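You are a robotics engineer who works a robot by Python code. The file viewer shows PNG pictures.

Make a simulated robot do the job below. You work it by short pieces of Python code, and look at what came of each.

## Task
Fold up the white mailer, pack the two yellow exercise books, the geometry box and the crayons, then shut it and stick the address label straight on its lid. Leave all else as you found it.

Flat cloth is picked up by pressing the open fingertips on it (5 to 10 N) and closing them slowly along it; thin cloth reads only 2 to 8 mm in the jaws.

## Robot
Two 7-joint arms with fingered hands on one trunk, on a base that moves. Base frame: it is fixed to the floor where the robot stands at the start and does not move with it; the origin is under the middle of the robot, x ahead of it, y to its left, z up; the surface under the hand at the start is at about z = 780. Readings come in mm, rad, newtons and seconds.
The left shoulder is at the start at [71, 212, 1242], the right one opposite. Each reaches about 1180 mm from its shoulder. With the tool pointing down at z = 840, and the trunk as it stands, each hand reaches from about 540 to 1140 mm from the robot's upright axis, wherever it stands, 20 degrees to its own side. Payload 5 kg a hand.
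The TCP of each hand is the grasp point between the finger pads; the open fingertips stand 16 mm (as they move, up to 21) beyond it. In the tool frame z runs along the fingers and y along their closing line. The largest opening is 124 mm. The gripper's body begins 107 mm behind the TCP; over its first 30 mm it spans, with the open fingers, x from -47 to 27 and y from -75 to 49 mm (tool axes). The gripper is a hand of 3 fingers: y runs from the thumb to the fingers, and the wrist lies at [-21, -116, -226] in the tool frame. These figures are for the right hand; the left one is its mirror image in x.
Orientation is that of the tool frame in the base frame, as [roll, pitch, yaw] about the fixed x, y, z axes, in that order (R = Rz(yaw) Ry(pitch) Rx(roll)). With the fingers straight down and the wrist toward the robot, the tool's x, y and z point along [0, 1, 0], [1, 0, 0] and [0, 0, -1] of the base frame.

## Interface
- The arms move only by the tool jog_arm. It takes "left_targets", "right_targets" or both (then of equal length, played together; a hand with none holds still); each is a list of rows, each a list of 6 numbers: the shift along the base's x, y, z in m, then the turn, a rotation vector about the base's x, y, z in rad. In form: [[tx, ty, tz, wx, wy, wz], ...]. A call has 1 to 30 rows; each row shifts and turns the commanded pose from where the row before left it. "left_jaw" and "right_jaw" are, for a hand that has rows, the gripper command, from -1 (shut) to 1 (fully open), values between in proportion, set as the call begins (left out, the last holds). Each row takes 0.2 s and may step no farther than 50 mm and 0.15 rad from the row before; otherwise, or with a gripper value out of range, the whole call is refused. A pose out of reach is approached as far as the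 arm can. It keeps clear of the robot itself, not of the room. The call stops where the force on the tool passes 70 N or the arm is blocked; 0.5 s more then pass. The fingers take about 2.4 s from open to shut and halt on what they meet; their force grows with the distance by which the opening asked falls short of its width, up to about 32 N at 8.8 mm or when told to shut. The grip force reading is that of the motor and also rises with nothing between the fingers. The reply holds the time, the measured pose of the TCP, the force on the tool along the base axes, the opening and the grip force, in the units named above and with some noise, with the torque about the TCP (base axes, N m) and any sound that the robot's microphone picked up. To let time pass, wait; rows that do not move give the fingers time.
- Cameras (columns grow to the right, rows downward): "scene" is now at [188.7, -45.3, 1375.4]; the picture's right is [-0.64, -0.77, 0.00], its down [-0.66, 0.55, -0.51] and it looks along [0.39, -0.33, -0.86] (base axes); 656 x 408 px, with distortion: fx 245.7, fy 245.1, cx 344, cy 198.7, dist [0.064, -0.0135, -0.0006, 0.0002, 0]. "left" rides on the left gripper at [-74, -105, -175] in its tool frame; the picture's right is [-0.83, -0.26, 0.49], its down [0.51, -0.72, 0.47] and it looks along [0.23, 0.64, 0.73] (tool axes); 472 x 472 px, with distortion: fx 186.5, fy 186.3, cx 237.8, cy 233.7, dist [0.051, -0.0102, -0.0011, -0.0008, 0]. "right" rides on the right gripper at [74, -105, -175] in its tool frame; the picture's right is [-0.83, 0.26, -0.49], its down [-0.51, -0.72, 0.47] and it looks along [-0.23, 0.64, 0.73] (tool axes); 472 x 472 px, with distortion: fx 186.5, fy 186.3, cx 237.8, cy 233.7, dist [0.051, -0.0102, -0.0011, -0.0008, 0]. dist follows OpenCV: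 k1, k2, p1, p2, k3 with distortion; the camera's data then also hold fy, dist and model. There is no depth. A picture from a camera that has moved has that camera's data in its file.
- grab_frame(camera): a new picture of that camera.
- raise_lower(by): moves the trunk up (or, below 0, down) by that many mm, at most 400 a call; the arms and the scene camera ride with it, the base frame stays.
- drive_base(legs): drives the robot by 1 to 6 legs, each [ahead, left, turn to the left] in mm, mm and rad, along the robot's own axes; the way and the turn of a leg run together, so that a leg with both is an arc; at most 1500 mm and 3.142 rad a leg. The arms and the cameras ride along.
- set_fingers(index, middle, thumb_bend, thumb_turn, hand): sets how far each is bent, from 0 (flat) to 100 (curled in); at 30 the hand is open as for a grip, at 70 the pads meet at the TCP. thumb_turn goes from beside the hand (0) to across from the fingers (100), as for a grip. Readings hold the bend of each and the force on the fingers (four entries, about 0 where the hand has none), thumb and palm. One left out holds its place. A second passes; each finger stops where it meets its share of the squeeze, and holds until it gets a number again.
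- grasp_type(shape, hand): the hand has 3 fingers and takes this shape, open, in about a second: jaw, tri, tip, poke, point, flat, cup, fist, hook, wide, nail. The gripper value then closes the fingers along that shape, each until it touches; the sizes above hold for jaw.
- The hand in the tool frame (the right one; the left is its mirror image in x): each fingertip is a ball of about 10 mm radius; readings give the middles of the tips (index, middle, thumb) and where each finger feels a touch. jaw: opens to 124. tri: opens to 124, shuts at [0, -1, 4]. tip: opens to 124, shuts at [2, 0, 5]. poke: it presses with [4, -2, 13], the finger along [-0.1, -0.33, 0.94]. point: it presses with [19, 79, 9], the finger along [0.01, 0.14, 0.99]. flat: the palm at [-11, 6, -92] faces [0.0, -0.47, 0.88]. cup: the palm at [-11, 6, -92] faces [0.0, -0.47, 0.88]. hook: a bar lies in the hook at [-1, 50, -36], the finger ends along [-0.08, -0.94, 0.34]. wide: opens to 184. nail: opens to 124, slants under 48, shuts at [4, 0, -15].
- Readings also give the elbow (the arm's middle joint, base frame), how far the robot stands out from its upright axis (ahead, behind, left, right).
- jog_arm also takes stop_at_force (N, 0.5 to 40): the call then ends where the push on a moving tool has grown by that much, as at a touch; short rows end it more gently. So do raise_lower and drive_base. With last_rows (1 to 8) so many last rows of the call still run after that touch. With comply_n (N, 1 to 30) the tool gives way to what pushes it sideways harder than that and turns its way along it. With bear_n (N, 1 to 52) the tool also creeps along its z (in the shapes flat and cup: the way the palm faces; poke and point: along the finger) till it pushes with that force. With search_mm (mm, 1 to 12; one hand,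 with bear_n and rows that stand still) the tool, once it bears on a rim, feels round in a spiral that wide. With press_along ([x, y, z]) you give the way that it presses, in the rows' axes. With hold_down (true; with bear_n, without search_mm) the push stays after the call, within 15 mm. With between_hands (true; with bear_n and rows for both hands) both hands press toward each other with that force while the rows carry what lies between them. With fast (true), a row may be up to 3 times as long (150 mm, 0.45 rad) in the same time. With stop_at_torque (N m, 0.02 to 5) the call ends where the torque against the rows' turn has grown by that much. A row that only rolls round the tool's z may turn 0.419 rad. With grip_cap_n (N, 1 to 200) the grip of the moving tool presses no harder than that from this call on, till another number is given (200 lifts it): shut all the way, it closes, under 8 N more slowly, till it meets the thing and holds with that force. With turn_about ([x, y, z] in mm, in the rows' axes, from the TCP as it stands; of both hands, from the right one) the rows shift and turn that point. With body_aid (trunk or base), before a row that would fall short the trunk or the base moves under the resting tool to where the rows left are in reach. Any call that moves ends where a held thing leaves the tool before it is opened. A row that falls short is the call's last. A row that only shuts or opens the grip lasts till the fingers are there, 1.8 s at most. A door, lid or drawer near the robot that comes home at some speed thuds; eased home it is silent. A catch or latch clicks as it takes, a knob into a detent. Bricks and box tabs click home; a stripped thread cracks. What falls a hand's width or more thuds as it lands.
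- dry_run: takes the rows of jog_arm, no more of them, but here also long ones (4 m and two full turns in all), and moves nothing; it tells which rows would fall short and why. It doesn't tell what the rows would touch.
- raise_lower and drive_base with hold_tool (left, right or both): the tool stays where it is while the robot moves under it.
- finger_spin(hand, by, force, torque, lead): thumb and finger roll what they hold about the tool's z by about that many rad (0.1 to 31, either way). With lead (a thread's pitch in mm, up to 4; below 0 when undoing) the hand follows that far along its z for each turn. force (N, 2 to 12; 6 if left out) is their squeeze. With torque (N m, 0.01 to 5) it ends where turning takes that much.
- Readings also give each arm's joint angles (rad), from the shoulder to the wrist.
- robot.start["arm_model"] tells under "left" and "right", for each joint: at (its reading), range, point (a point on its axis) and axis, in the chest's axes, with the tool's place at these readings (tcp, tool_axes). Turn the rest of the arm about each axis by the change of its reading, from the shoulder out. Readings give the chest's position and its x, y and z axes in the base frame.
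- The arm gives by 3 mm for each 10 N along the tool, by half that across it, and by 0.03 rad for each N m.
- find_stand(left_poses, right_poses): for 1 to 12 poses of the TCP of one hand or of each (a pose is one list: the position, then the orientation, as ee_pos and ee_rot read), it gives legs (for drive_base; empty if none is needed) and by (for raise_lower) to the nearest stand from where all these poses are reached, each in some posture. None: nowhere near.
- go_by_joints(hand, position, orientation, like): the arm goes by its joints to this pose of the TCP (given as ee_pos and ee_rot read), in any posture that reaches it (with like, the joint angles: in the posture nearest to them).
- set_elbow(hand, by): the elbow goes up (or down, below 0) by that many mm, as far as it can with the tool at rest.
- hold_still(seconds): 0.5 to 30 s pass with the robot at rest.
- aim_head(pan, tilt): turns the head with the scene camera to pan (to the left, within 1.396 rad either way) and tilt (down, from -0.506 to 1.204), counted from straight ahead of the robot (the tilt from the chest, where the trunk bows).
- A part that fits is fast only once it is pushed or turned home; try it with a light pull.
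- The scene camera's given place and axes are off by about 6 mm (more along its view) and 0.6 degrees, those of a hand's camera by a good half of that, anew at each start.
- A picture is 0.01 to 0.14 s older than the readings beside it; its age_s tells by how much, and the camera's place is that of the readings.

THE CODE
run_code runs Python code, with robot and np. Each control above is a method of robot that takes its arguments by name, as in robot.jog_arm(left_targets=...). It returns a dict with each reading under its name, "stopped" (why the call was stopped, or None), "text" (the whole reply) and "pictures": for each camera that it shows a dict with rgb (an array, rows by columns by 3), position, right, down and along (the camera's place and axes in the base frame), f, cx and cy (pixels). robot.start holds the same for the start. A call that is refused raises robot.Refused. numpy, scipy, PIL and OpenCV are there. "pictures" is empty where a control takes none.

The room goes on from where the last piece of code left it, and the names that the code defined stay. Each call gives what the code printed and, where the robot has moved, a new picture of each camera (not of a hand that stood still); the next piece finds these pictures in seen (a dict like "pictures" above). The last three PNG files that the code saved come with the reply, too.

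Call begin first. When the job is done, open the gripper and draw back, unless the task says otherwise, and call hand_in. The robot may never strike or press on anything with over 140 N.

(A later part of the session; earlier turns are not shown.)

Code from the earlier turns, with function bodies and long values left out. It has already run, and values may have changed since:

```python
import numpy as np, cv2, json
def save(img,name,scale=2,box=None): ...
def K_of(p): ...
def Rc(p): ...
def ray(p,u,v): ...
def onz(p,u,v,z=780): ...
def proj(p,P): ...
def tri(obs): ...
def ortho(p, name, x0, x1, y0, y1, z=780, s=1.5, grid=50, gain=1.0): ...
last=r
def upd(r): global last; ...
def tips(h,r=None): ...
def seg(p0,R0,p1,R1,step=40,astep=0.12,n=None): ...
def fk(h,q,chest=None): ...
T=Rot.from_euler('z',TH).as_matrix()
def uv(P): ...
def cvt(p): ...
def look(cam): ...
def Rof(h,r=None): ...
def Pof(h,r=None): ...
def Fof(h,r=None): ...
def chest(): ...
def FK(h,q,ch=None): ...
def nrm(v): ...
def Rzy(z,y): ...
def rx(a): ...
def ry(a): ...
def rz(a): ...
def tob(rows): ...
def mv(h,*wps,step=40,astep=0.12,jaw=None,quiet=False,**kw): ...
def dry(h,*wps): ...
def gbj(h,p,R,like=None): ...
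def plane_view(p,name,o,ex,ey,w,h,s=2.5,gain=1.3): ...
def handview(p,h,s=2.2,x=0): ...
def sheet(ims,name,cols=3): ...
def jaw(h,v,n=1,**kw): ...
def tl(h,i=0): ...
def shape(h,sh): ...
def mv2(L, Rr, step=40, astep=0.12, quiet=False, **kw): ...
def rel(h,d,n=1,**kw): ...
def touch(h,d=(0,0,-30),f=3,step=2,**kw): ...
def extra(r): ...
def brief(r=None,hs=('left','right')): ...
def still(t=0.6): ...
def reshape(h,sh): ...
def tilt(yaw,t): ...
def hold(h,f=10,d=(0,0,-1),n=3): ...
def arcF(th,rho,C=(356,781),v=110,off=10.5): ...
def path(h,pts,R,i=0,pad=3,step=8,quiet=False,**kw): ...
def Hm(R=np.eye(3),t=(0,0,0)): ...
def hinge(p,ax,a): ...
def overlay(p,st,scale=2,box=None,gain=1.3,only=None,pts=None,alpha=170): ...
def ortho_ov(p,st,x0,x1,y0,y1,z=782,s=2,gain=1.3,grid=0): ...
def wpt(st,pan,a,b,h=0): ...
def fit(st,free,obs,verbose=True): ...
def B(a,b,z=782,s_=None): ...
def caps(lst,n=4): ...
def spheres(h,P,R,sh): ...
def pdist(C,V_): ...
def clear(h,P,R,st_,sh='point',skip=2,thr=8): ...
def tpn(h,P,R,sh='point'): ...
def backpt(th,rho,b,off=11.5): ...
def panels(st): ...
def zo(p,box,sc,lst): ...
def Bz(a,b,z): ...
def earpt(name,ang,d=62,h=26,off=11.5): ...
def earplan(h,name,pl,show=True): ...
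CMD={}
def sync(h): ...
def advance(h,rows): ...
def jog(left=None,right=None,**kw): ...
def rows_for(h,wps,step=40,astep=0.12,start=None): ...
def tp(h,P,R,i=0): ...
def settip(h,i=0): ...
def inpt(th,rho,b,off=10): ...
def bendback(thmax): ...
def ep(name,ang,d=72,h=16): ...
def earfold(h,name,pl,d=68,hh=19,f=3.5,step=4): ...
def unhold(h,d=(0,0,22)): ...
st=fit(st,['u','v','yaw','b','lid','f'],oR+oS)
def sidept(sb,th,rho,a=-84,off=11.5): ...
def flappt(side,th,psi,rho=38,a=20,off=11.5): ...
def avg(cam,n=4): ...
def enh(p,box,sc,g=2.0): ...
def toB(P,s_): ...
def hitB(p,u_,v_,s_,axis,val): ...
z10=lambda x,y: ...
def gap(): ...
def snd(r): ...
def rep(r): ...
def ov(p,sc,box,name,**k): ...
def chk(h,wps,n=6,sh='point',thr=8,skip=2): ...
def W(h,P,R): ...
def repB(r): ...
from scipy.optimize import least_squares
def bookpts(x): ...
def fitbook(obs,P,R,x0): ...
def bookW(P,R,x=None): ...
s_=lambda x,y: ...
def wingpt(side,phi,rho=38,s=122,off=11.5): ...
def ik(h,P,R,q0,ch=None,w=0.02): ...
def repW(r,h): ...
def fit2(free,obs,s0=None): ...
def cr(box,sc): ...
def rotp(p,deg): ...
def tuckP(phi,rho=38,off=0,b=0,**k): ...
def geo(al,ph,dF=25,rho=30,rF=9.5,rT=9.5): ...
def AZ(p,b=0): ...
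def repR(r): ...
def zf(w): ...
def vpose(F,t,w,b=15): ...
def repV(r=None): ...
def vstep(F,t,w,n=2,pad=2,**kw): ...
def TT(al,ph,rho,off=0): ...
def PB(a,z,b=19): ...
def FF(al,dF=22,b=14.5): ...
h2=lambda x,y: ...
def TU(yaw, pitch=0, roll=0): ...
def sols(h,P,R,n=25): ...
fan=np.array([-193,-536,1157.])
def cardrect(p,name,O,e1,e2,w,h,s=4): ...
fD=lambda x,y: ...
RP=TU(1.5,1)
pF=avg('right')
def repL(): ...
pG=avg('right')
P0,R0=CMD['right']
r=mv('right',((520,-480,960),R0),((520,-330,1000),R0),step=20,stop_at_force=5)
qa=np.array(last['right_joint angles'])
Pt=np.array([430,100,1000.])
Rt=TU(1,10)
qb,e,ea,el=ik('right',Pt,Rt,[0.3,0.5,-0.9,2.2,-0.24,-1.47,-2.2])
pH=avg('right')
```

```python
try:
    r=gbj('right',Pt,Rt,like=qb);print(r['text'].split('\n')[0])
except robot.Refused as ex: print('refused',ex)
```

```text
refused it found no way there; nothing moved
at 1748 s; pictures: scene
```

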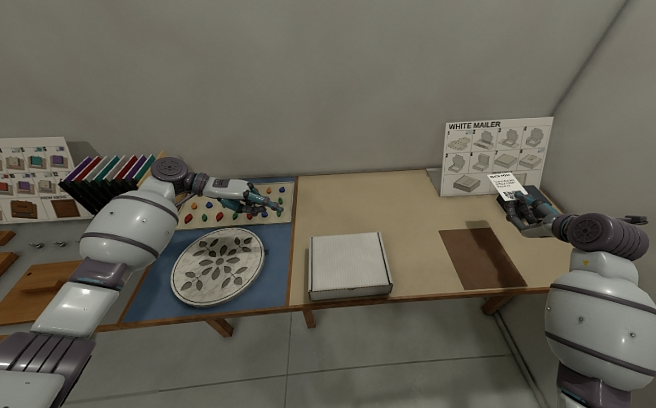

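```python
ok=True
for s in(0.25,0.72):
    q=qa+(qb-qa)*s;o=FK('right',q,chest());print(q.round(2))
    try:
        r=gbj('right',o[0],o[1],like=q)
        if r['stopped']: ok=False;break
    except robot.Refused as ex: print('refused',ex);ok=False;break
repL()
```

```text
[ 0.19  0.36  0.22  2.09 -1.86  0.55 -0.85]
refused it found no way there; nothing moved
[ 520.2 -329.5  999.5] [ 0.1 -0.2  0.2] [ 0.01  0.02 -0.02] [10.3, 4.6, 0.0, 0.0, 14.7, 0.0] [[9.6, -1.8, 5.3], [-15.8, -0.1, 3.2], [1.1, -1.5, 4.6]]
at 1749 s; pictures: scene
```

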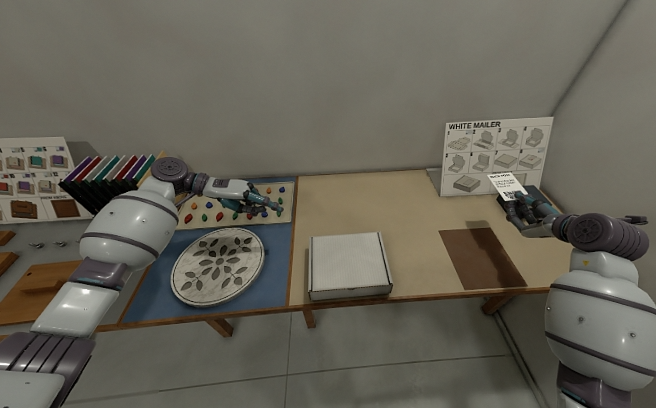

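```python
sync('right')
wps=[FK('right',qa+(qb-qa)*s,chest())[:2] for s in np.linspace(0,1,29)[1:]]
rows=rows_for('right',wps,step=1000,astep=3);print(len(rows),np.max(np.linalg.norm(np.array(rows)[:,:3],axis=1)),np.max(np.linalg.norm(np.array(rows)[:,3:],axis=1)))
r=robot.dry_run(right_targets=tob(rows));print(r['text'].split('\n')[0])
r=upd(robot.aim_head(pan=1.3,tilt=0.9));p=avg('scene');save(p['rgb'],'s.png',1.5)
r=upd(robot.aim_head(pan=-0.05,tilt=0.8))
```

```text
28 0.05978382416393605 0.1757979062004346
every row is in reach
at 1752 s; pictures: scene, s.png
```

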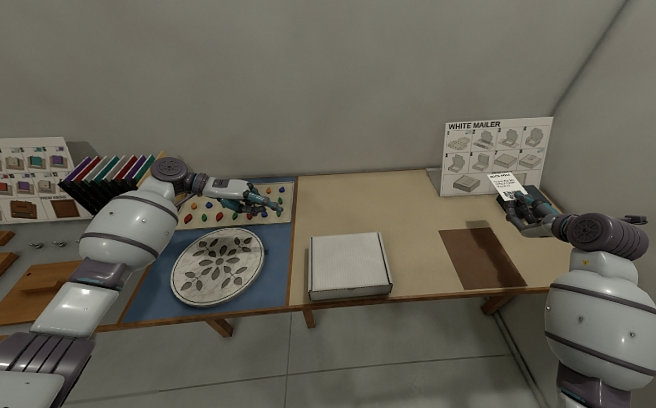

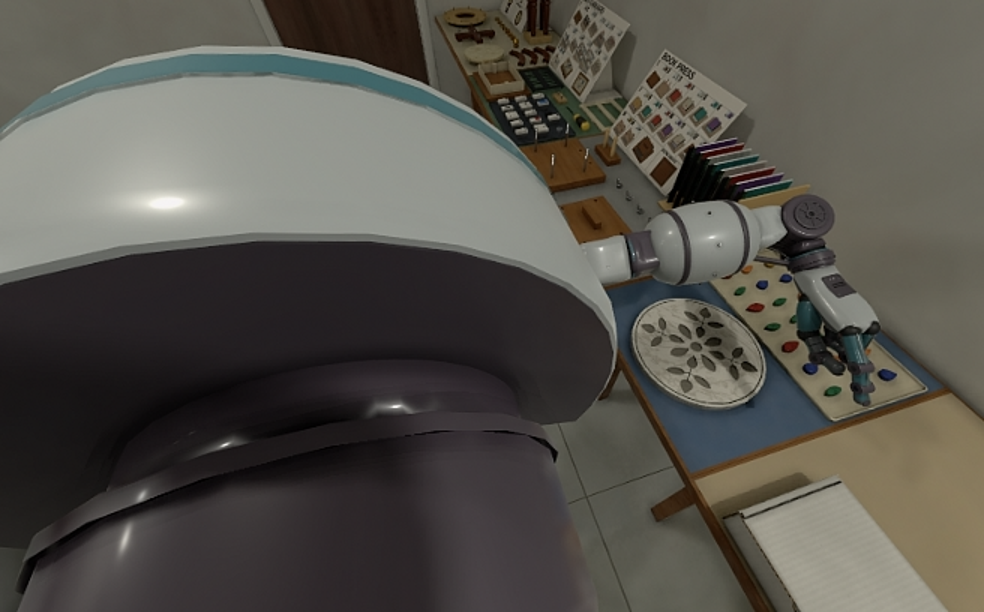

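```python
def seg_s(s0,s1,n):
    wps=[FK('right',qa+(qb-qa)*s,chest0)[:2] for s in np.linspace(s0,s1,n+1)[1:]]
    return mv('right',*wps,step=45,astep=0.14)
chest0=chest()
r=seg_s(0,0.25,14)
r=seg_s(0.25,0.7,20);repL()
print(last['right_joint angles'],(qa+(qb-qa)*0.7).round(2))
```

```text
R P [ 566.5 -105.3 1251.7] z [0.57 0.35 0.74] y [ 0.74  0.18 -0.65] F [ 0.2 -0.8 -0.5] w 0.0 ff [10.3, 4.1, 14.6, 0.0] elb [ -20. -117.  911.] q [ 0.2  0.2  0.3  2.1 -1.9  0.7 -0.9] 
    tips [[576.2, -111.0, 1253.4], [569.1, -88.1, 1247.0], [561.8, -106.9, 1261.3]] touch [[570.7, -112.7, 1257.0], [563.5, -89.3, 1250.8], [568.3, -104.9, 1256.5]]
R P [ 540.4  -26.  1268. ] z [ 0.6  -0.29  0.75] y [ 0.8   0.27 -0.53] F [-0.  -1.  -0.3] w 0.0 ff [10.4, 4.1, 14.6, 0.1] elb [-24. 193. 932.] q [ 0.2 -0.4  0.2  2.3 -2.7  0.5 -0.3] 
    tips [[547.8, -34.3, 1265.3], [548.5, -10.7, 1273.0], [534.8, -31.1, 1275.7]] touch [[542.0, -36.1, 1268.1], [541.2, -11.9, 1276.6], [540.8, -28.2, 1271.3]]
[ 540.3  -26.2 1267.6] [ 0.3 -0.2  0.1] [-0.03 -0.    0.01] [10.4, 4.1, 0.0, 0.0, 14.6, 0.0] [[9.2, -1.9, 3.6], [-15.5, 0.0, 3.3], [0.8, -2.0, 4.2]]
[0.215, -0.41, 0.185, 2.279, -2.726, 0.513, -0.318] [ 0.29  0.49 -0.36  2.28 -0.75 -0.76 -1.69]
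at 1761 s; pictures: scene, right
```

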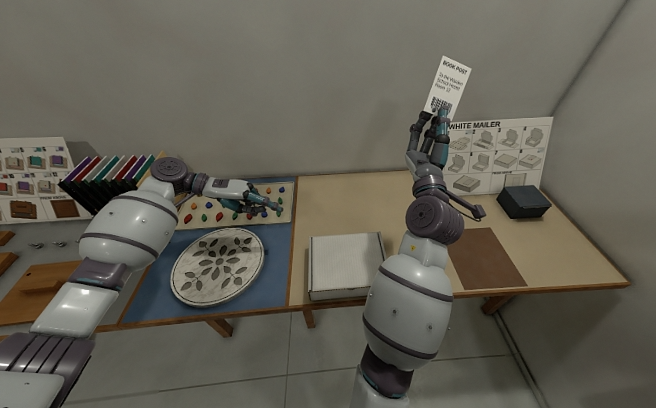

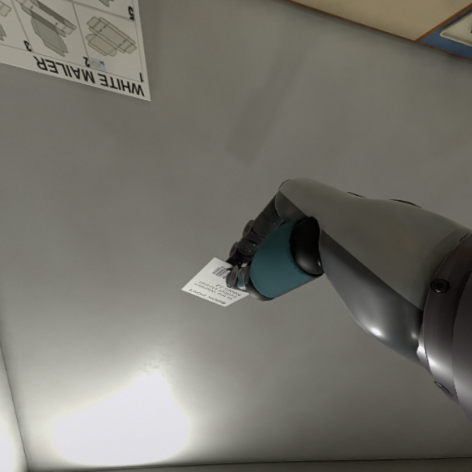

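```python
r=seg_s(0.7,0.25,20)
r=seg_s(0.25,0.0,14);repL()
print(last['right_joint angles'],last['right_elbow'])
# joint solutions at the box for several base shifts
for dv in(300,380,450):
    for P,R in[((392,162-dv,868),TU(1,13)),((330,162-dv,880),TU(1,13))]:
        q,e,ea,el=ik('right',np.array(P,float),R,[0.1,0.3,0.4,2.0,-2.5,1.2,-0.3]);print(dv,q.round(2),round(e,1),el.round(0))
```

```text
R P [ 566.8 -103.8 1252.3] z [0.56 0.36 0.75] y [ 0.75  0.18 -0.64] F [ 0.3 -0.4  0.1] w 0.0 ff [10.5, 4.2, 14.8, 0.1] elb [ -54. -332. 1036.] q [ 0.1  0.8 -0.   2.1 -2.4  0.1 -0.1] 
    tips [[576.6, -109.4, 1254.1], [569.2, -87.3, 1247.8], [562.0, -105.4, 1261.9]] touch [[570.7, -111.2, 1258.3], [563.1, -88.0, 1252.4], [567.9, -103.4, 1256.0]]
R P [ 518.3 -327.5 1000.3] z [ 1.    0.03 -0.01] y [-0.01 -0.   -1.  ] F [-0.9  0.7  0.3] w 0.0 ff [10.9, 4.1, 15.0, 0.1] elb [-145. -353. 1065.] q [-0.1  0.8  0.2  2.  -2.4  0.8  0.2] 
    tips [[523.3, -336.4, 995.1], [521.6, -312.4, 992.6], [522.3, -328.7, 1010.2]] touch [[521.8, -335.9, 1002.3], [521.9, -312.0, 1000.1], [522.2, -328.8, 1002.5]]
[ 518.4 -327.5 1000.3] [-0.2  0.2  0.1] [-0.02  0.02  0.01] [10.9, 4.2, 0.0, 0.0, 15.0, 0.1] [[8.4, -1.9, 4.4], [-16.3, -0.2, 3.8], [2.2, -2.0, 4.9]]
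[-0.141, 0.846, 0.246, 1.995, -2.396, 0.84, 0.18] [-271.5, -268.7, 1065.1]
300 [-0.21  0.07  0.28  2.24 -2.84  1.23 -0.2 ] 0.0 [-221.  -35.  916.]
300 [-0.34  0.04  0.33  2.35 -2.79  1.21 -0.24] 0.0 [-282.  -21.  937.]
380 [-0.2   0.17  0.41  2.17 -2.67  1.22 -0.26] 0.0 [-216.  -87.  922.]
380 [-0.33  0.13  0.48  2.28 -2.61  1.21 -0.3 ] 0.0 [-275.  -72.  940.]
450 [-0.19  0.25  0.51  2.09 -2.53  1.21 -0.33] 0.0 [-209. -128.  930.]
450 [-0.31  0.21  0.59  2.19 -2.47  1.21 -0.37] 0.0 [-266. -111.  945.]
at 1769 s; pictures: scene, right
```

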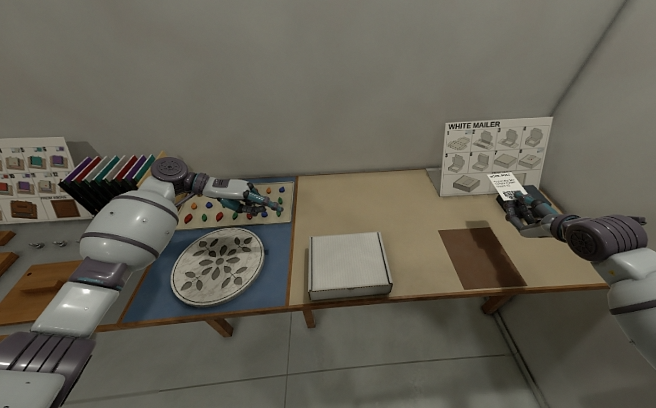

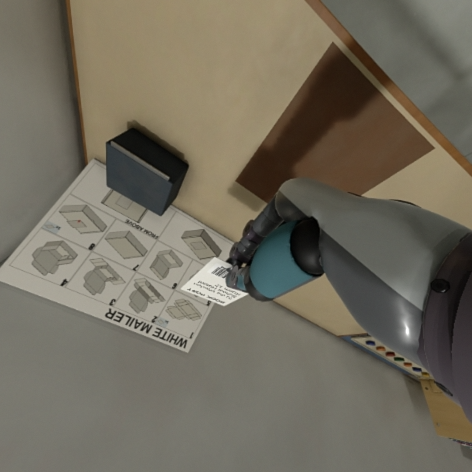

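```python
r=upd(robot.set_elbow(hand='right',by=-110));brief(r,('right',))
r=upd(robot.drive_base(legs=[[0,420,0]],hold_tool='left'));print(r['text'].split('\n')[0],r['stopped']);brief(r,('left','right'))
print(T.T@np.r_[r['robot x, y, heading'][:2],0],r['robot x, y, heading'])
r=upd(robot.aim_head(pan=-0.7,tilt=0.8));still(0.6);sync('left');sync('right')
```

```text
R P [ 518.3 -327.9 1000.5] z [ 1.    0.03 -0.02] y [-0.02 -0.   -1.  ] F [ 0.8 -0.  -0.3] w 0.0 ff [10.8, 4.2, 15.1, 0.1] elb [-112. -237.  964.] q [ 0.   0.5  0.4  2.  -2.4  1.1 -0.2] 
    tips [[523.4, -336.8, 995.3], [521.5, -312.8, 992.8], [522.4, -329.1, 1010.4]] touch [[522.4, -337.1, 1003.1], [522.0, -311.6, 1000.8], [522.0, -329.6, 1002.6]]
time: 1780.0 None
L P [553.2 453.4 938. ] z [ 0.   -0.47 -0.88] y [-0.   -0.88  0.47] F [-0.3 -0.9 -0.8] w 0.4 ff [0.0, 0.1, 0.1, 0.1] elb [ 214.  902. 1003.] q [ 0.8  0.2 -0.7  1.4  1.4 -1.2 -1. ] 
    tips [[533.7, 385.7, 974.3], [567.5, 493.1, 995.5], [530.2, 436.1, 983.9]] 
R P [ 517.7   92.  1001.3] z [ 1.    0.03 -0.02] y [-0.02 -0.   -1.  ] F [-0.5 -0.6  0.5] w 0.0 ff [9.5, 4.6, 14.1, 0.0] elb [-110.  182.  959.] q [ 0.   0.5  0.4  2.  -2.4  1.1 -0.2] 
    tips [[523.7, 83.9, 995.7], [520.5, 107.2, 994.0], [520.9, 92.2, 1010.4]] touch [[522.0, 84.4, 1002.7], [520.6, 107.6, 1001.5], [521.3, 91.1, 1003.1]]
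[-98.165 636.655   0.   ] [158.4, 624.4, -0.401]
at 1782 s; pictures: scene, right
```

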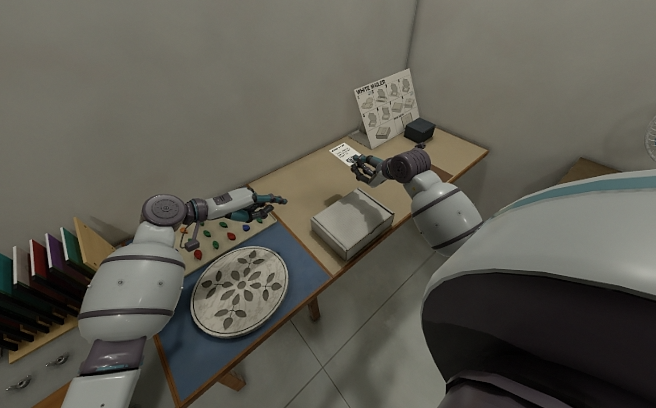

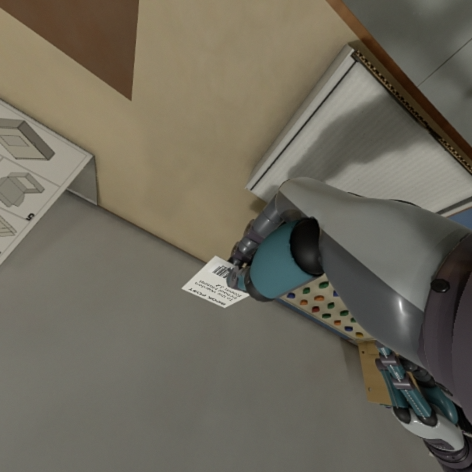

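```python
r=mv('right',((440,140,990),TU(1,5)),((380,162,950),TU(1,10)),step=15,astep=0.05,stop_at_force=4);still(0.8);sync('right')
pR=avg('right');pS=avg('scene');pL=avg('left')
Pr,Rr=Pof('right'),Rof('right')
save(np.array(pR['rgb'])[::-1,::-1],'r.png',5,(150,110,340,300))
q=np.array(proj(pS,B(0,0,880))).ravel();bxS=(int(q[0])-60,int(q[1])-55,int(q[0])+60,int(q[1])+55);print(bxS)
save(pS['rgb'],'s.png',8,bxS)
save(pL['rgb'],'l.png',4,(200,100,440,340))
```

```text
R P [380.6 161.6 949.5] z [ 0.98  0.01 -0.18] y [-0.18 -0.   -0.98] F [-0.3  0.3  0.8] w 0.0 ff [9.7, 4.6, 14.2, 0.0] elb [-240.  228.  963.] q [-0.3  0.4  0.5  2.3 -2.5  1.2 -0.1] 
    tips [[385.5, 153.3, 943.1], [382.5, 176.7, 941.8], [385.2, 161.7, 957.9]] touch [[384.8, 153.4, 949.9], [383.5, 177.6, 948.8], [384.9, 160.7, 950.9]]
(293, 155, 413, 265)
at 1790 s; pictures: scene, right, r.png, s.png, l.png
```

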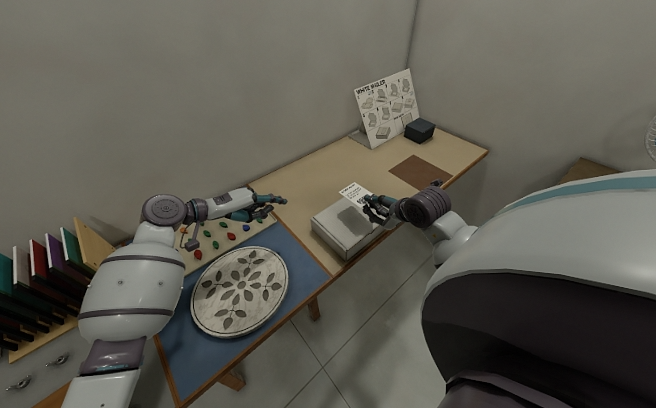

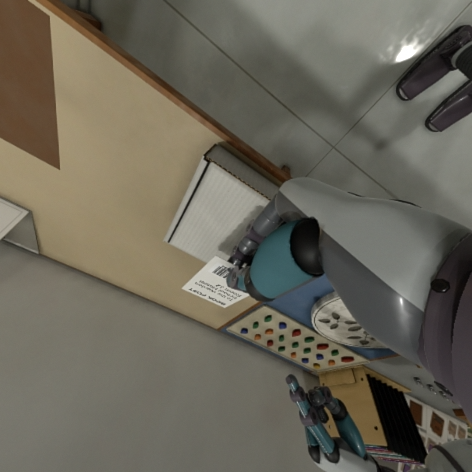

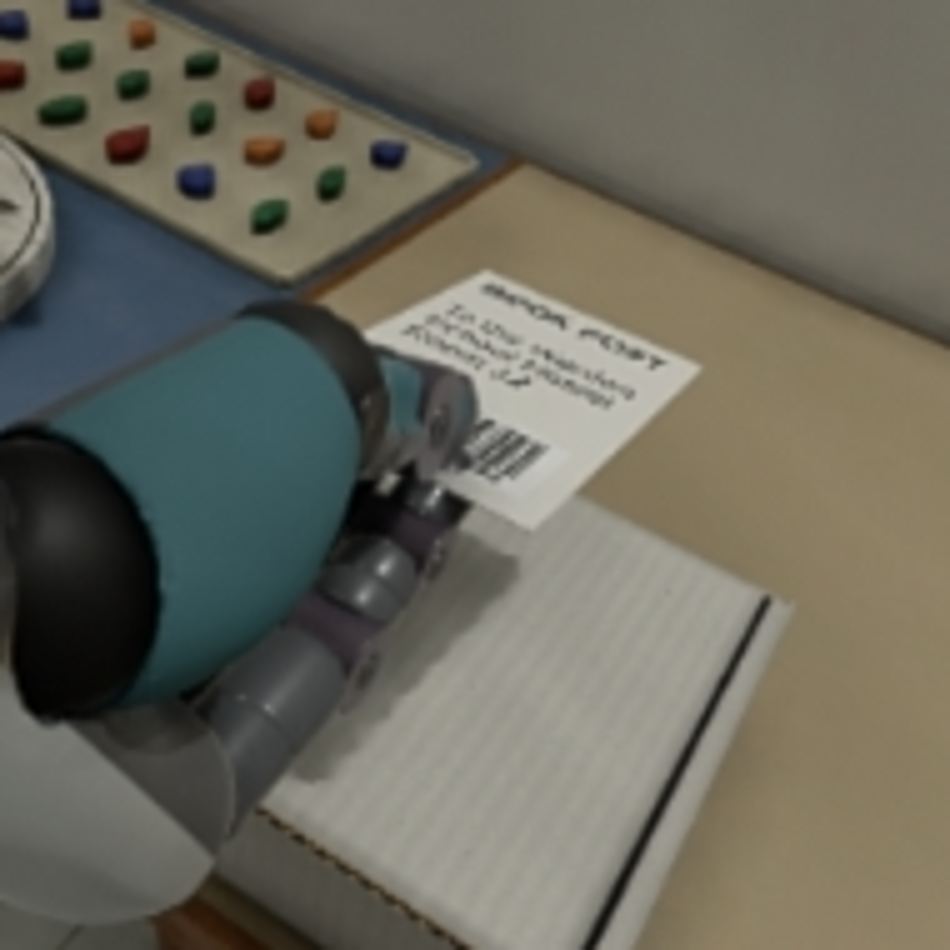

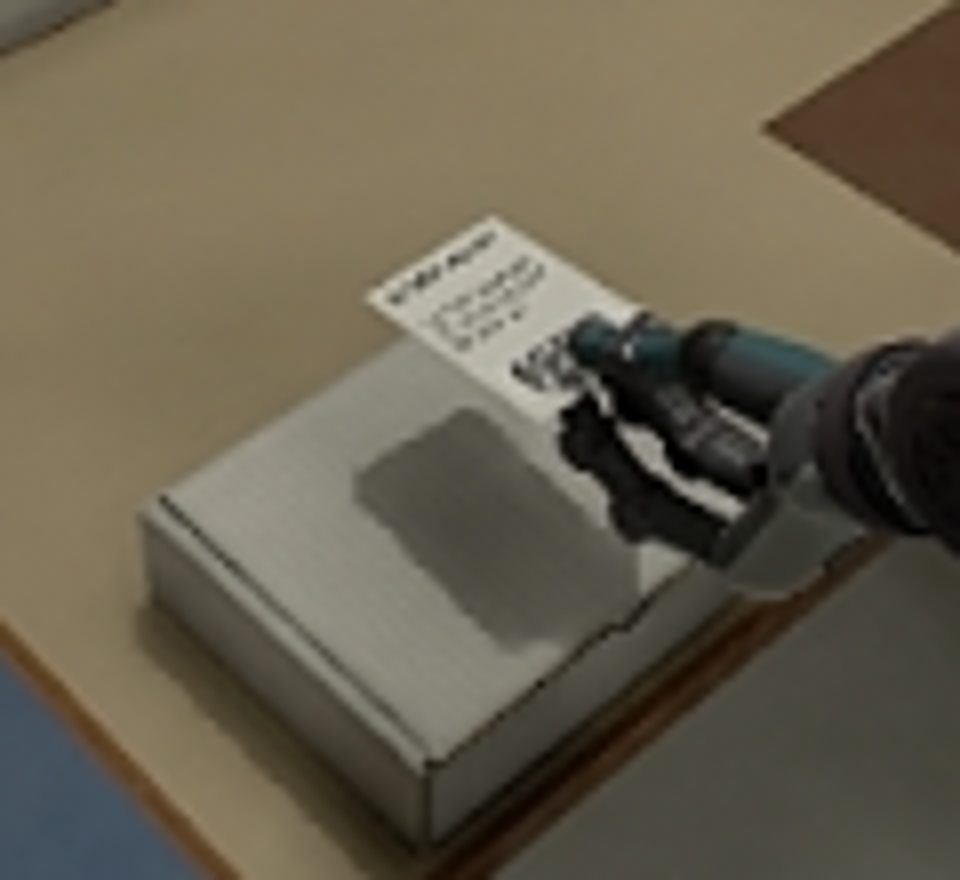

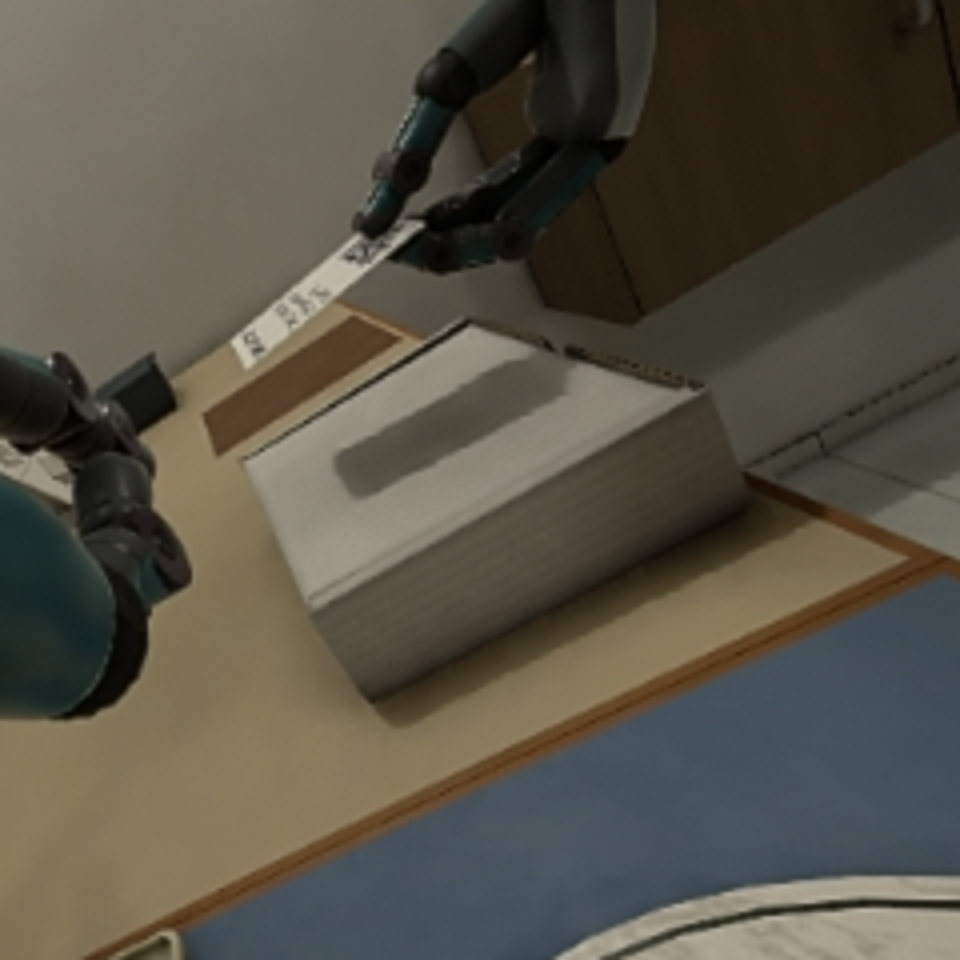

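```python
LW,LL=76.2,114.5
LC={'fl':(LL/2,LW/2),'fr':(LL/2,-LW/2),'nl':(-LL/2,LW/2),'nr':(-LL/2,-LW/2)}
def lab(x,k): return x[:3]+rz(x[3])@ry(x[4])@rx(x[5])@np.array([*LC[k],0])
fR=lambda x,y,b=(150,110),s=5:(471-(b[0]+x/s-0.5),471-(b[1]+y/s-0.5))
cS=cr(bxS,8);cL=cr((200,100),4)
def fitlab(obs,x0,pinch=None,bias=('S','L')):
    def res(z):
        x=z[:6];o=[]
        bi={n:z[6+2*i:8+2*i] for i,n in enumerate(bias)}
        for n,p,k,q in obs:
            o+=list(np.array(proj(p,lab(x,k))).ravel()[:2]+bi.get(n,0)-np.array(q))
        o+=list(z[6:]*0.1)
        if pinch is not None:
            nrm_=(rz(x[3])@ry(x[4])@rx(x[5]))[:,2];o.append(0.5*(pinch-x[:3])@nrm_)
        return np.array(o)
    s=least_squares(res,np.r_[x0,np.zeros(2*len(bias))]);print(s.x.round(1),s.fun.round(1));return s.x[:6]
obs=[('R',pR,'fl',fR(486,269)),('R',pR,'fr',fR(703,369)),('R',pR,'nr',fR(531,530)),
 ('S',pS,'fl',cS(364,297)),('S',pS,'fr',cS(494,213)),('S',pS,'nl',cS(553,430)),
 ('L',pL,'fl',cL(246,369)),('L',pL,'fr',cL(231,344)),('L',pL,'nl',cL(426,223))]
pinch=Pr+Rr@np.array([0,-1.5,4.3])
xl=fitlab(obs,[430,162,942,1,10,0],pinch)
fitlab(obs[:3],[430,162,942,1,10,0],pinch,bias=())
fitlab(obs[:6],[430,162,942,1,10,0],pinch,bias=('S',))
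ortho(pR,'r.png',300,560,30,330,845,3,20,1.2);ortho(pS,'s.png',300,560,30,330,845,3,20,1.2);ortho(pL,'l.png',300,560,30,330,845,3,20,1.2)
```

```text
[428.4 162.2 944.9  -0.3   7.2  -2.4  -0.8  -1.1  -0.6  -1.1] [ 0.6  0.2 -0.2  0.4 -0.1 -0.4  0.5  0.1  0.5  0.6 -1.  -0.7  0.6  0.3  0.3 -0.6 -0.9  0.3 -0.1 -0.1 -0.1 -0.1 -0.1]
[430.1 162.6 944.   -0.6   7.5  -2. ] [ 0.1  0.1 -0.1 -0.1 -0.   0.1  0.1]
[429.3 162.4 944.3  -0.4   7.2  -2.6  -0.6  -1.1] [ 0.4 -0.  -0.2  0.3 -0.1 -0.2  0.5  0.1  0.5  0.6 -1.  -0.7 -0.1 -0.1  0.1]
at 1790 s; pictures: r.png, s.png, l.png
```

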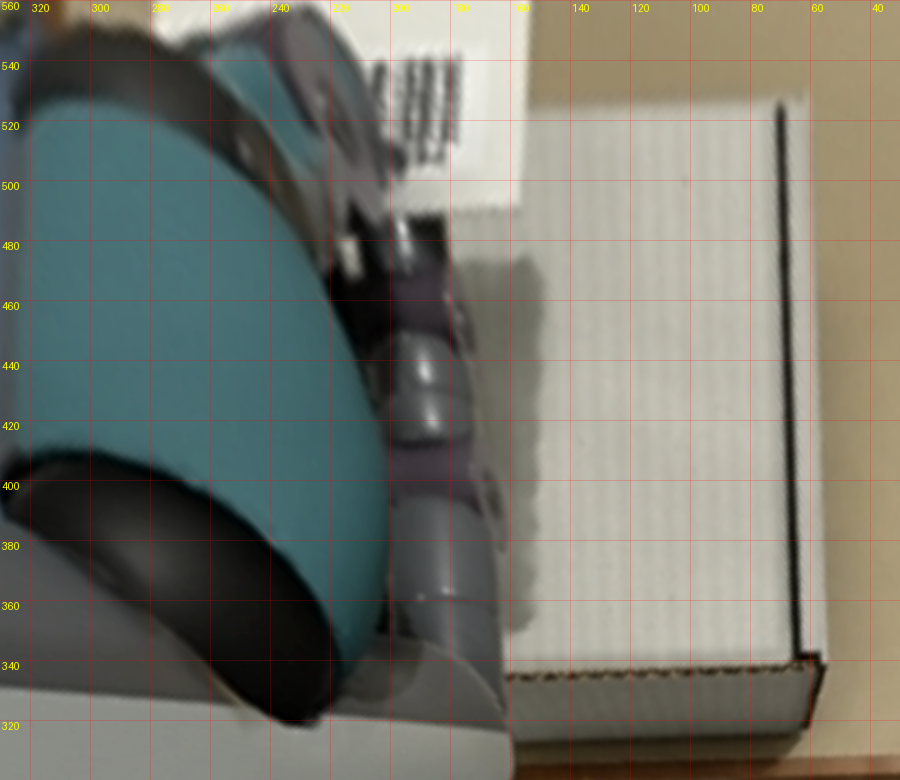

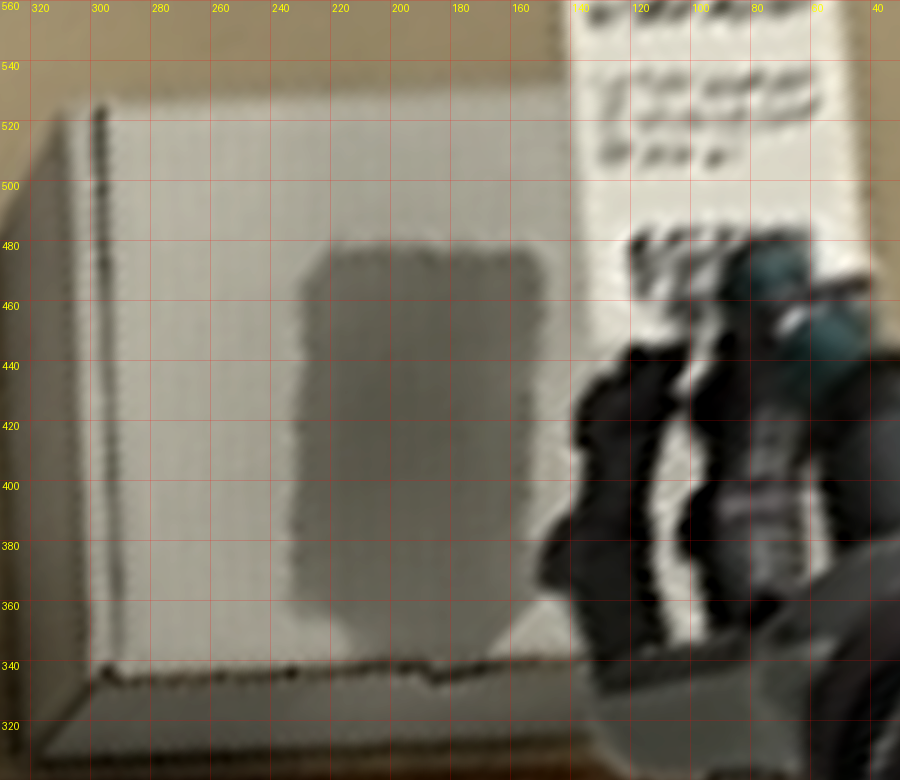

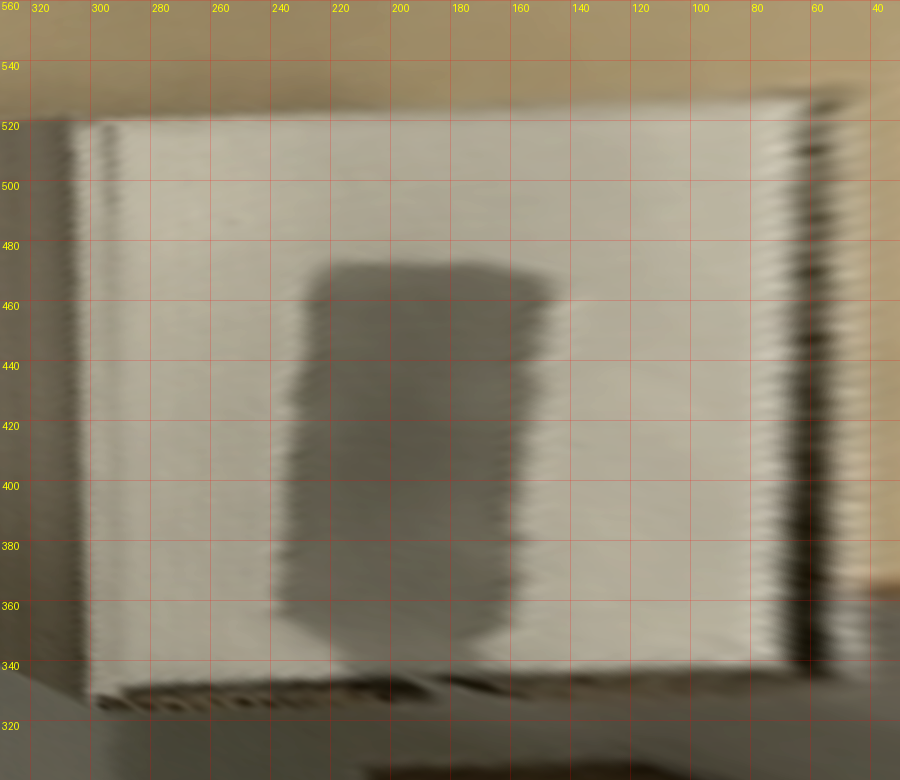

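```python
st.update(u=428.5,v=181,yaw=1.85)
xl=np.array([429.5,162.4,944.4,-0.5,7.3,-2.3])
RLab=rz(xl[3])@ry(xl[4])@rx(xl[5])
Rlt=Rr.T@RLab; far_t=Rr.T@(xl[:3]+RLab@[LL/2,0,0]-Pr); print(Rlt.round(3),far_t.round(1))
und=[]
for q,vv in[((400,262),172),((420,268),177),((443,276),177),((480,269),177),((512,262),177),((530,246),177),((623,158),177),((640,120),177)]:
    o,d=ray(pL,*(np.array(cL(*q))+[0.6,1.1]));t=(vv-o[1])/d[1];X=o+t*d;und.append(Rr.T@(X-Pr));print(q,und[-1].round(1))
def labpose(pitch,dz=0,da=0):
    Rl=rz(st['yaw'])@ry(pitch);R=Rl@Rlt.T
    return (B(58.25+da,-20,844.5+dz)-R@far_t,R)
for pt in(13,15,17,19,21):
    P,R=labpose(pt);print(pt,P.round(1),[tuple(np.round(toB(P+R@x,st)[[0,2]]-[0,62]).tolist()) for x in und])
```

```text
[[ 0.024 -0.999 -0.036]
 [-0.052  0.035 -0.998]
 [ 0.998  0.025 -0.051]] [  1.2  -6.6 106.1]
(400, 262) [-10.5  15.4   5.2]
(420, 268) [-15.6  24.5   0.1]
(443, 276) [-15.8  37.2  -6.6]
(480, 269) [-16.1  48.6 -23.4]
(512, 262) [-16.3  58.  -37.9]
(530, 246) [-16.5  57.8 -49.4]
(623, 158) [ -17.3   54.5 -106.6]
(640, 120) [ -17.5   44.8 -121.2]
13 [383.6 158.2 867.3] [(-45.0, 7.0), (-53.0, 0.0), (-62.0, -10.0), (-82.0, -16.0), (-98.0, -21.0), (-109.0, -18.0), (-163.0, 1.0), (-175.0, 14.0)]
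15 [384.4 158.3 870.9] [(-45.0, 11.0), (-52.0, 4.0), (-63.0, -6.0), (-82.0, -12.0), (-99.0, -16.0), (-110.0, -12.0), (-163.0, 9.0), (-174.0, 22.0)]
17 [385.4 158.3 874.4] [(-44.0, 15.0), (-52.0, 8.0), (-63.0, -2.0), (-83.0, -7.0), (-99.0, -10.0), (-110.0, -6.0), (-163.0, 16.0), (-173.0, 30.0)]
19 [386.5 158.3 878. ] [(-44.0, 18.0), (-52.0, 12.0), (-63.0, 3.0), (-83.0, -2.0), (-100.0, -5.0), (-110.0, -0.0), (-162.0, 24.0), (-172.0, 38.0)]
21 [387.8 158.4 881.5] [(-43.0, 22.0), (-51.0, 16.0), (-63.0, 7.0), (-83.0, 3.0), (-100.0, 1.0), (-110.0, 5.0), (-161.0, 32.0), (-171.0, 46.0)]
at 1790 s; pictures: none, as the robot has not moved
```

```python
PT=23.5
dry('right',labpose(PT,50),labpose(PT,0),(labpose(PT,0)[0]+[-60,0,20],None))
r=mv('right',labpose(PT,50),step=10,astep=0.04,stop_at_force=3)
r=mv('right',labpose(PT,12),step=4,stop_at_force=1.8);still(0.8);repL()
pR=avg('right');pS=avg('scene');pL=avg('left')
Pr2,Rr2=Pof('right'),Rof('right')
save(np.array(pR['rgb'])[::-1,::-1],'r.png',5,(150,110,340,300))
save(pS['rgb'],'s.png',8,bxS)
save(pL['rgb'],'l.png',6,(240,140,400,300))
```

```text
every row is in reach
R P [388.2 157.6 935.9] z [ 0.9   0.06 -0.44] y [-0.44  0.02 -0.9 ] F [-0.2  0.9 -0.1] w 0.0 ff [8.9, 4.9, 13.8, 0.0] elb [-172.  166.  974.] q [-0.1  0.5  0.4  2.2 -2.4  1.5  0. ] 
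    tips [[391.8, 149.0, 928.6], [387.0, 174.1, 928.9], [395.2, 156.8, 943.1]] touch [[393.7, 150.3, 934.1], [389.1, 173.7, 936.7], [392.3, 157.4, 936.5]]
R P [389.6 158.3 898.2] z [ 0.9   0.06 -0.44] y [-0.44  0.02 -0.9 ] F [-0.9  0.1  0.3] w 0.0 ff [9.5, 4.2, 13.8, 0.0] elb [-186.  183.  973.] q [-0.2  0.5  0.4  2.2 -2.5  1.5 -0. ] 
    tips [[392.5, 150.4, 891.3], [388.3, 173.1, 891.2], [396.7, 157.5, 905.4]] touch [[395.4, 150.8, 897.9], [391.2, 173.8, 897.7], [393.9, 156.6, 897.4]]
[389.5 158.3 898.3] [-0.3  0.1 -0.2] [-0.01  0.02  0.02] [9.6, 4.3, 0.0, 0.0, 13.8, 0.0] [[7.8, -2.4, 4.3], [-15.1, 0.7, 2.8], [0.6, -2.4, 4.3]]
at 1796 s; pictures: scene, right, r.png, s.png, l.png
```

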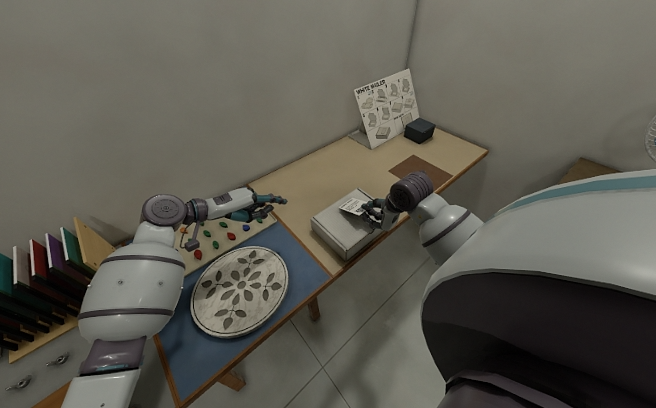

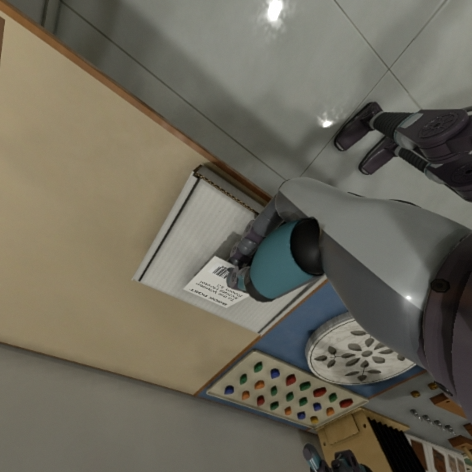

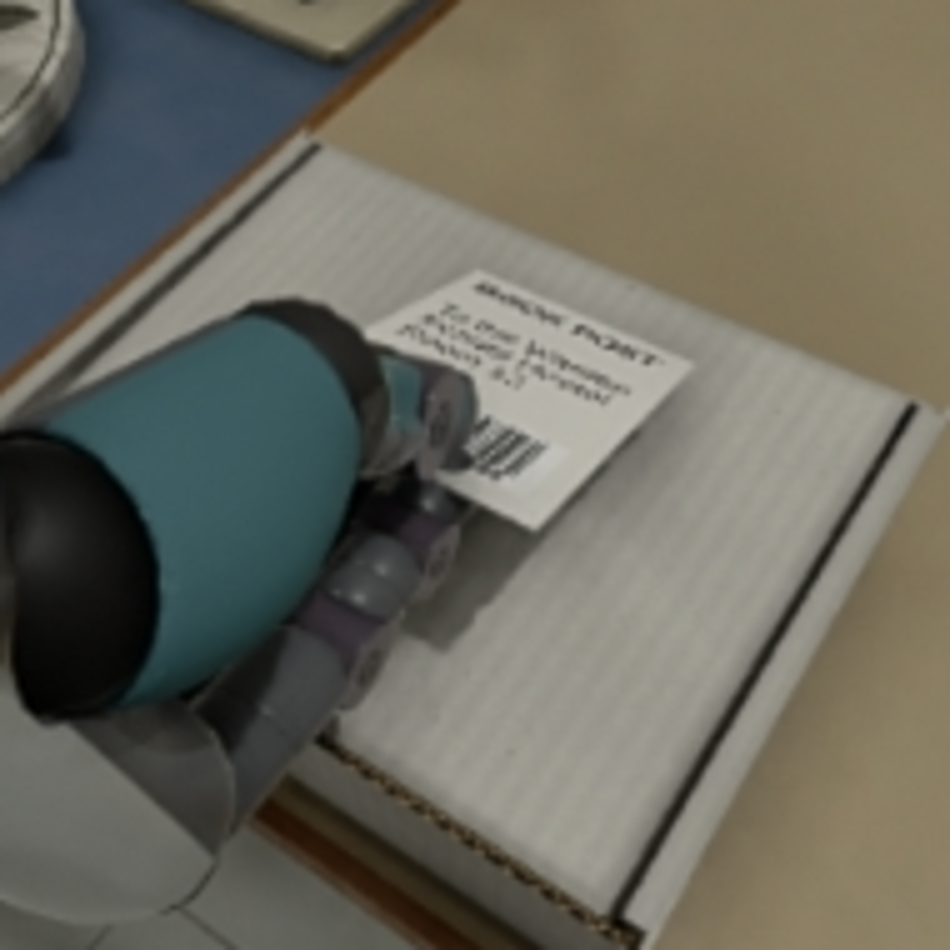

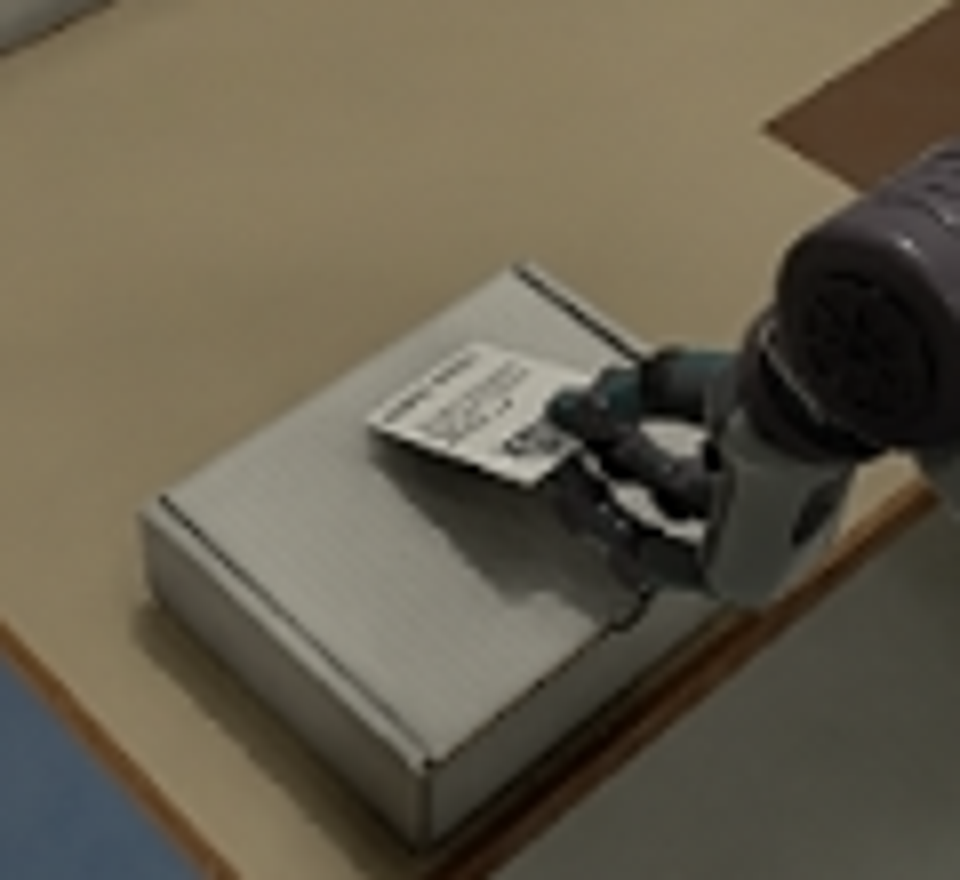

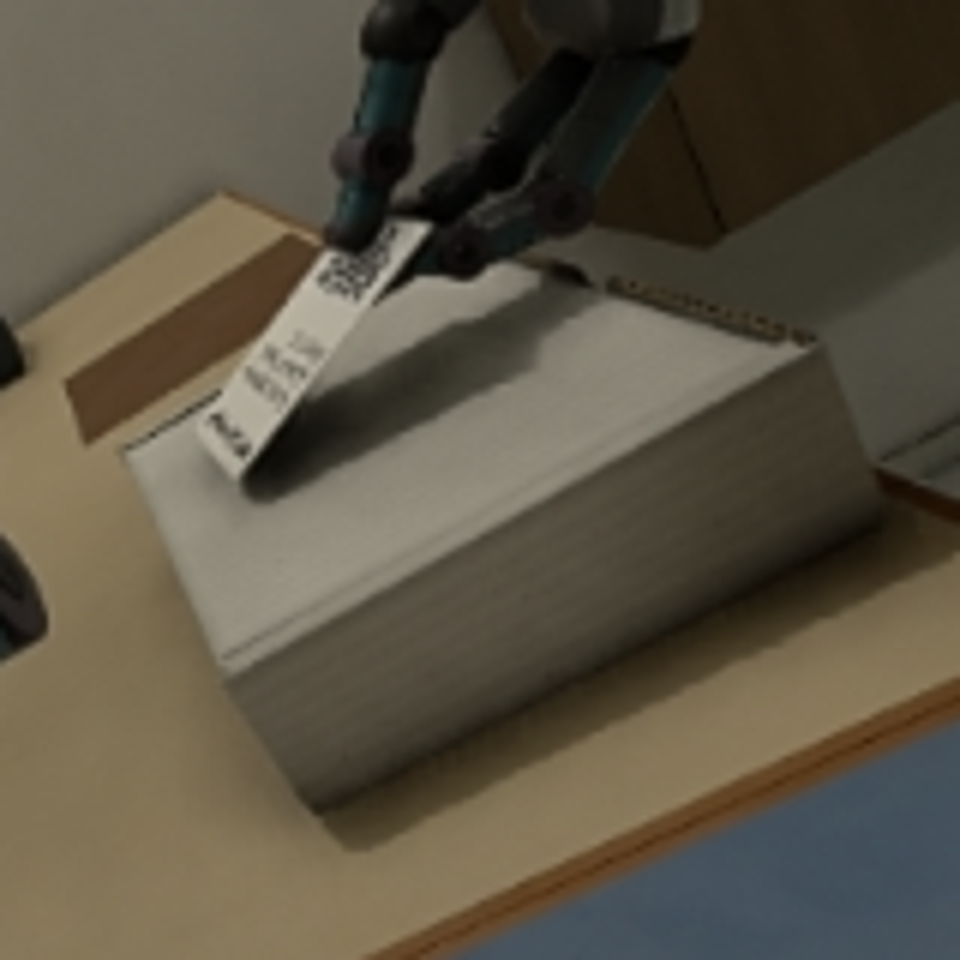

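```python
cL=cr((240,140),6)
obs=[('R',pR,'fl',fR(476,269)),('R',pR,'fr',fR(695,364)),('R',pR,'nr',fR(533,531)),
 ('S',pS,'fl',cS(365,423)),('S',pS,'fr',cS(478,341)),('S',pS,'nl',cS(529,488)),
 ('L',pL,'fl',cL(237,481)),('L',pL,'fr',cL(195,428)),('L',pL,'nl',cL(433,223))]
pinch=Pr2+Rr2@np.array([0,-1.5,4.3])
x1=fitlab(obs,[433,162,880,2,23,0],pinch)
x2=fitlab(obs[:3],[433,162,880,2,23,0],pinch,bias=())
for x in(x1,x2):
    c_={k:toB(lab(x,k),st)-[0,0,62.5] for k in LC};print({k:v.round(1).tolist() for k,v in c_.items()})
    d=c_['fl']-c_['fr'];print('far edge yaw rel. box',np.degrees(np.arctan2(-d[0],d[1])).round(2))
# box edges in the right camera
for a_,b_ in[((305,133),(938,412)),((915,407),(618,918)),((318,147),(30,378))]:
    A_=onz(pR,*fR(*a_),845);B_=onz(pR,*fR(*b_),845);d=B_-A_;print(toB(A_,st).round(1),toB(B_,st).round(1),(np.degrees(np.arctan2(d[1],d[0]))%90).round(2))
```

```text
[434.3 162.2 880.3   3.7  23.1  -0.1  -1.1  -0.9  -0.   -1.1] [ 0.4  0.  -0.4  0.   0.1  0.  -0.3  0.   0.   0.2  0.2 -0.2  0.3 -0.4  0.2 -0.1 -0.5  0.6 -0.1 -0.1 -0.  -0.1  0.1]
[434.9 162.4 879.8   3.7  23.3   0.4] [ 0.3  0.1 -0.3 -0.2 -0.   0.1  0.2]
{'fl': [56.5, 20.8, 13.2], 'fr': [59.0, -55.4, 13.4], 'nl': [-48.7, 17.4, 58.2], 'nr': [-46.2, -58.7, 58.3]}
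far edge yaw rel. box 1.85
{'fl': [57.2, 21.0, 12.8], 'fr': [59.5, -55.2, 12.4], 'nl': [-47.9, 17.6, 58.1], 'nr': [-45.6, -58.6, 57.7]}
far edge yaw rel. box 1.71
[ 93.5 118.6  63. ] [  92.9 -120.    63. ] 1.69
[  91.1 -113.8   63. ] [ -90.1 -114.2   63. ] 1.99
[ 89.9 109.8  63. ] [-48.4 117.4  63. ] 88.71
at 1796 s; pictures: none, as the robot has not moved
```

```python
def setlab(x,Pr_,Rr_):
    global Rlt,far_t
    RLab=rz(x[3])@ry(x[4])@rx(x[5]);Rlt=Rr_.T@RLab;far_t=Rr_.T@(x[:3]+RLab@[LL/2,0,0]-Pr_);print(far_t.round(1))
setlab((x1+x2)/2,Pr2,Rr2);sync('right')
r=mv('right',labpose(23.3,5),step=2,astep=0.01,stop_at_force=1.8);still(0.8);repL()
pR=avg('right');pS=avg('scene');pL=avg('left')
Pr2,Rr2=Pof('right'),Rof('right')
save(np.array(pR['rgb'])[::-1,::-1],'r.png',5,(150,110,340,300))
save(pS['rgb'],'s.png',8,bxS)
save(pL['rgb'],'l.png',6,(240,140,400,300))
```

```text
[ -1.2  -6.2 105.8]
R P [390.  157.7 890.7] z [ 0.9   0.03 -0.44] y [-0.44  0.03 -0.9 ] F [-0.4  0.6 -0.6] w 0.0 ff [9.5, 4.3, 13.8, 0.0] elb [-186.  186.  966.] q [-0.2  0.5  0.4  2.2 -2.5  1.5  0. ] 
    tips [[392.6, 149.7, 883.8], [389.2, 172.5, 883.7], [397.0, 156.7, 897.9]] touch [[394.3, 150.0, 890.3], [392.3, 172.3, 889.6], [394.5, 156.5, 890.5]]
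[390.  157.7 890.7] [ 0.1 -0.   0. ] [-0.03  0.02  0.  ] [9.6, 4.1, 0.0, 0.0, 13.6, 0.1] [[7.5, -2.4, 4.0], [-15.3, 0.9, 2.7], [0.9, -1.9, 4.2]]
at 1799 s; pictures: scene, right, r.png, s.png, l.png
```

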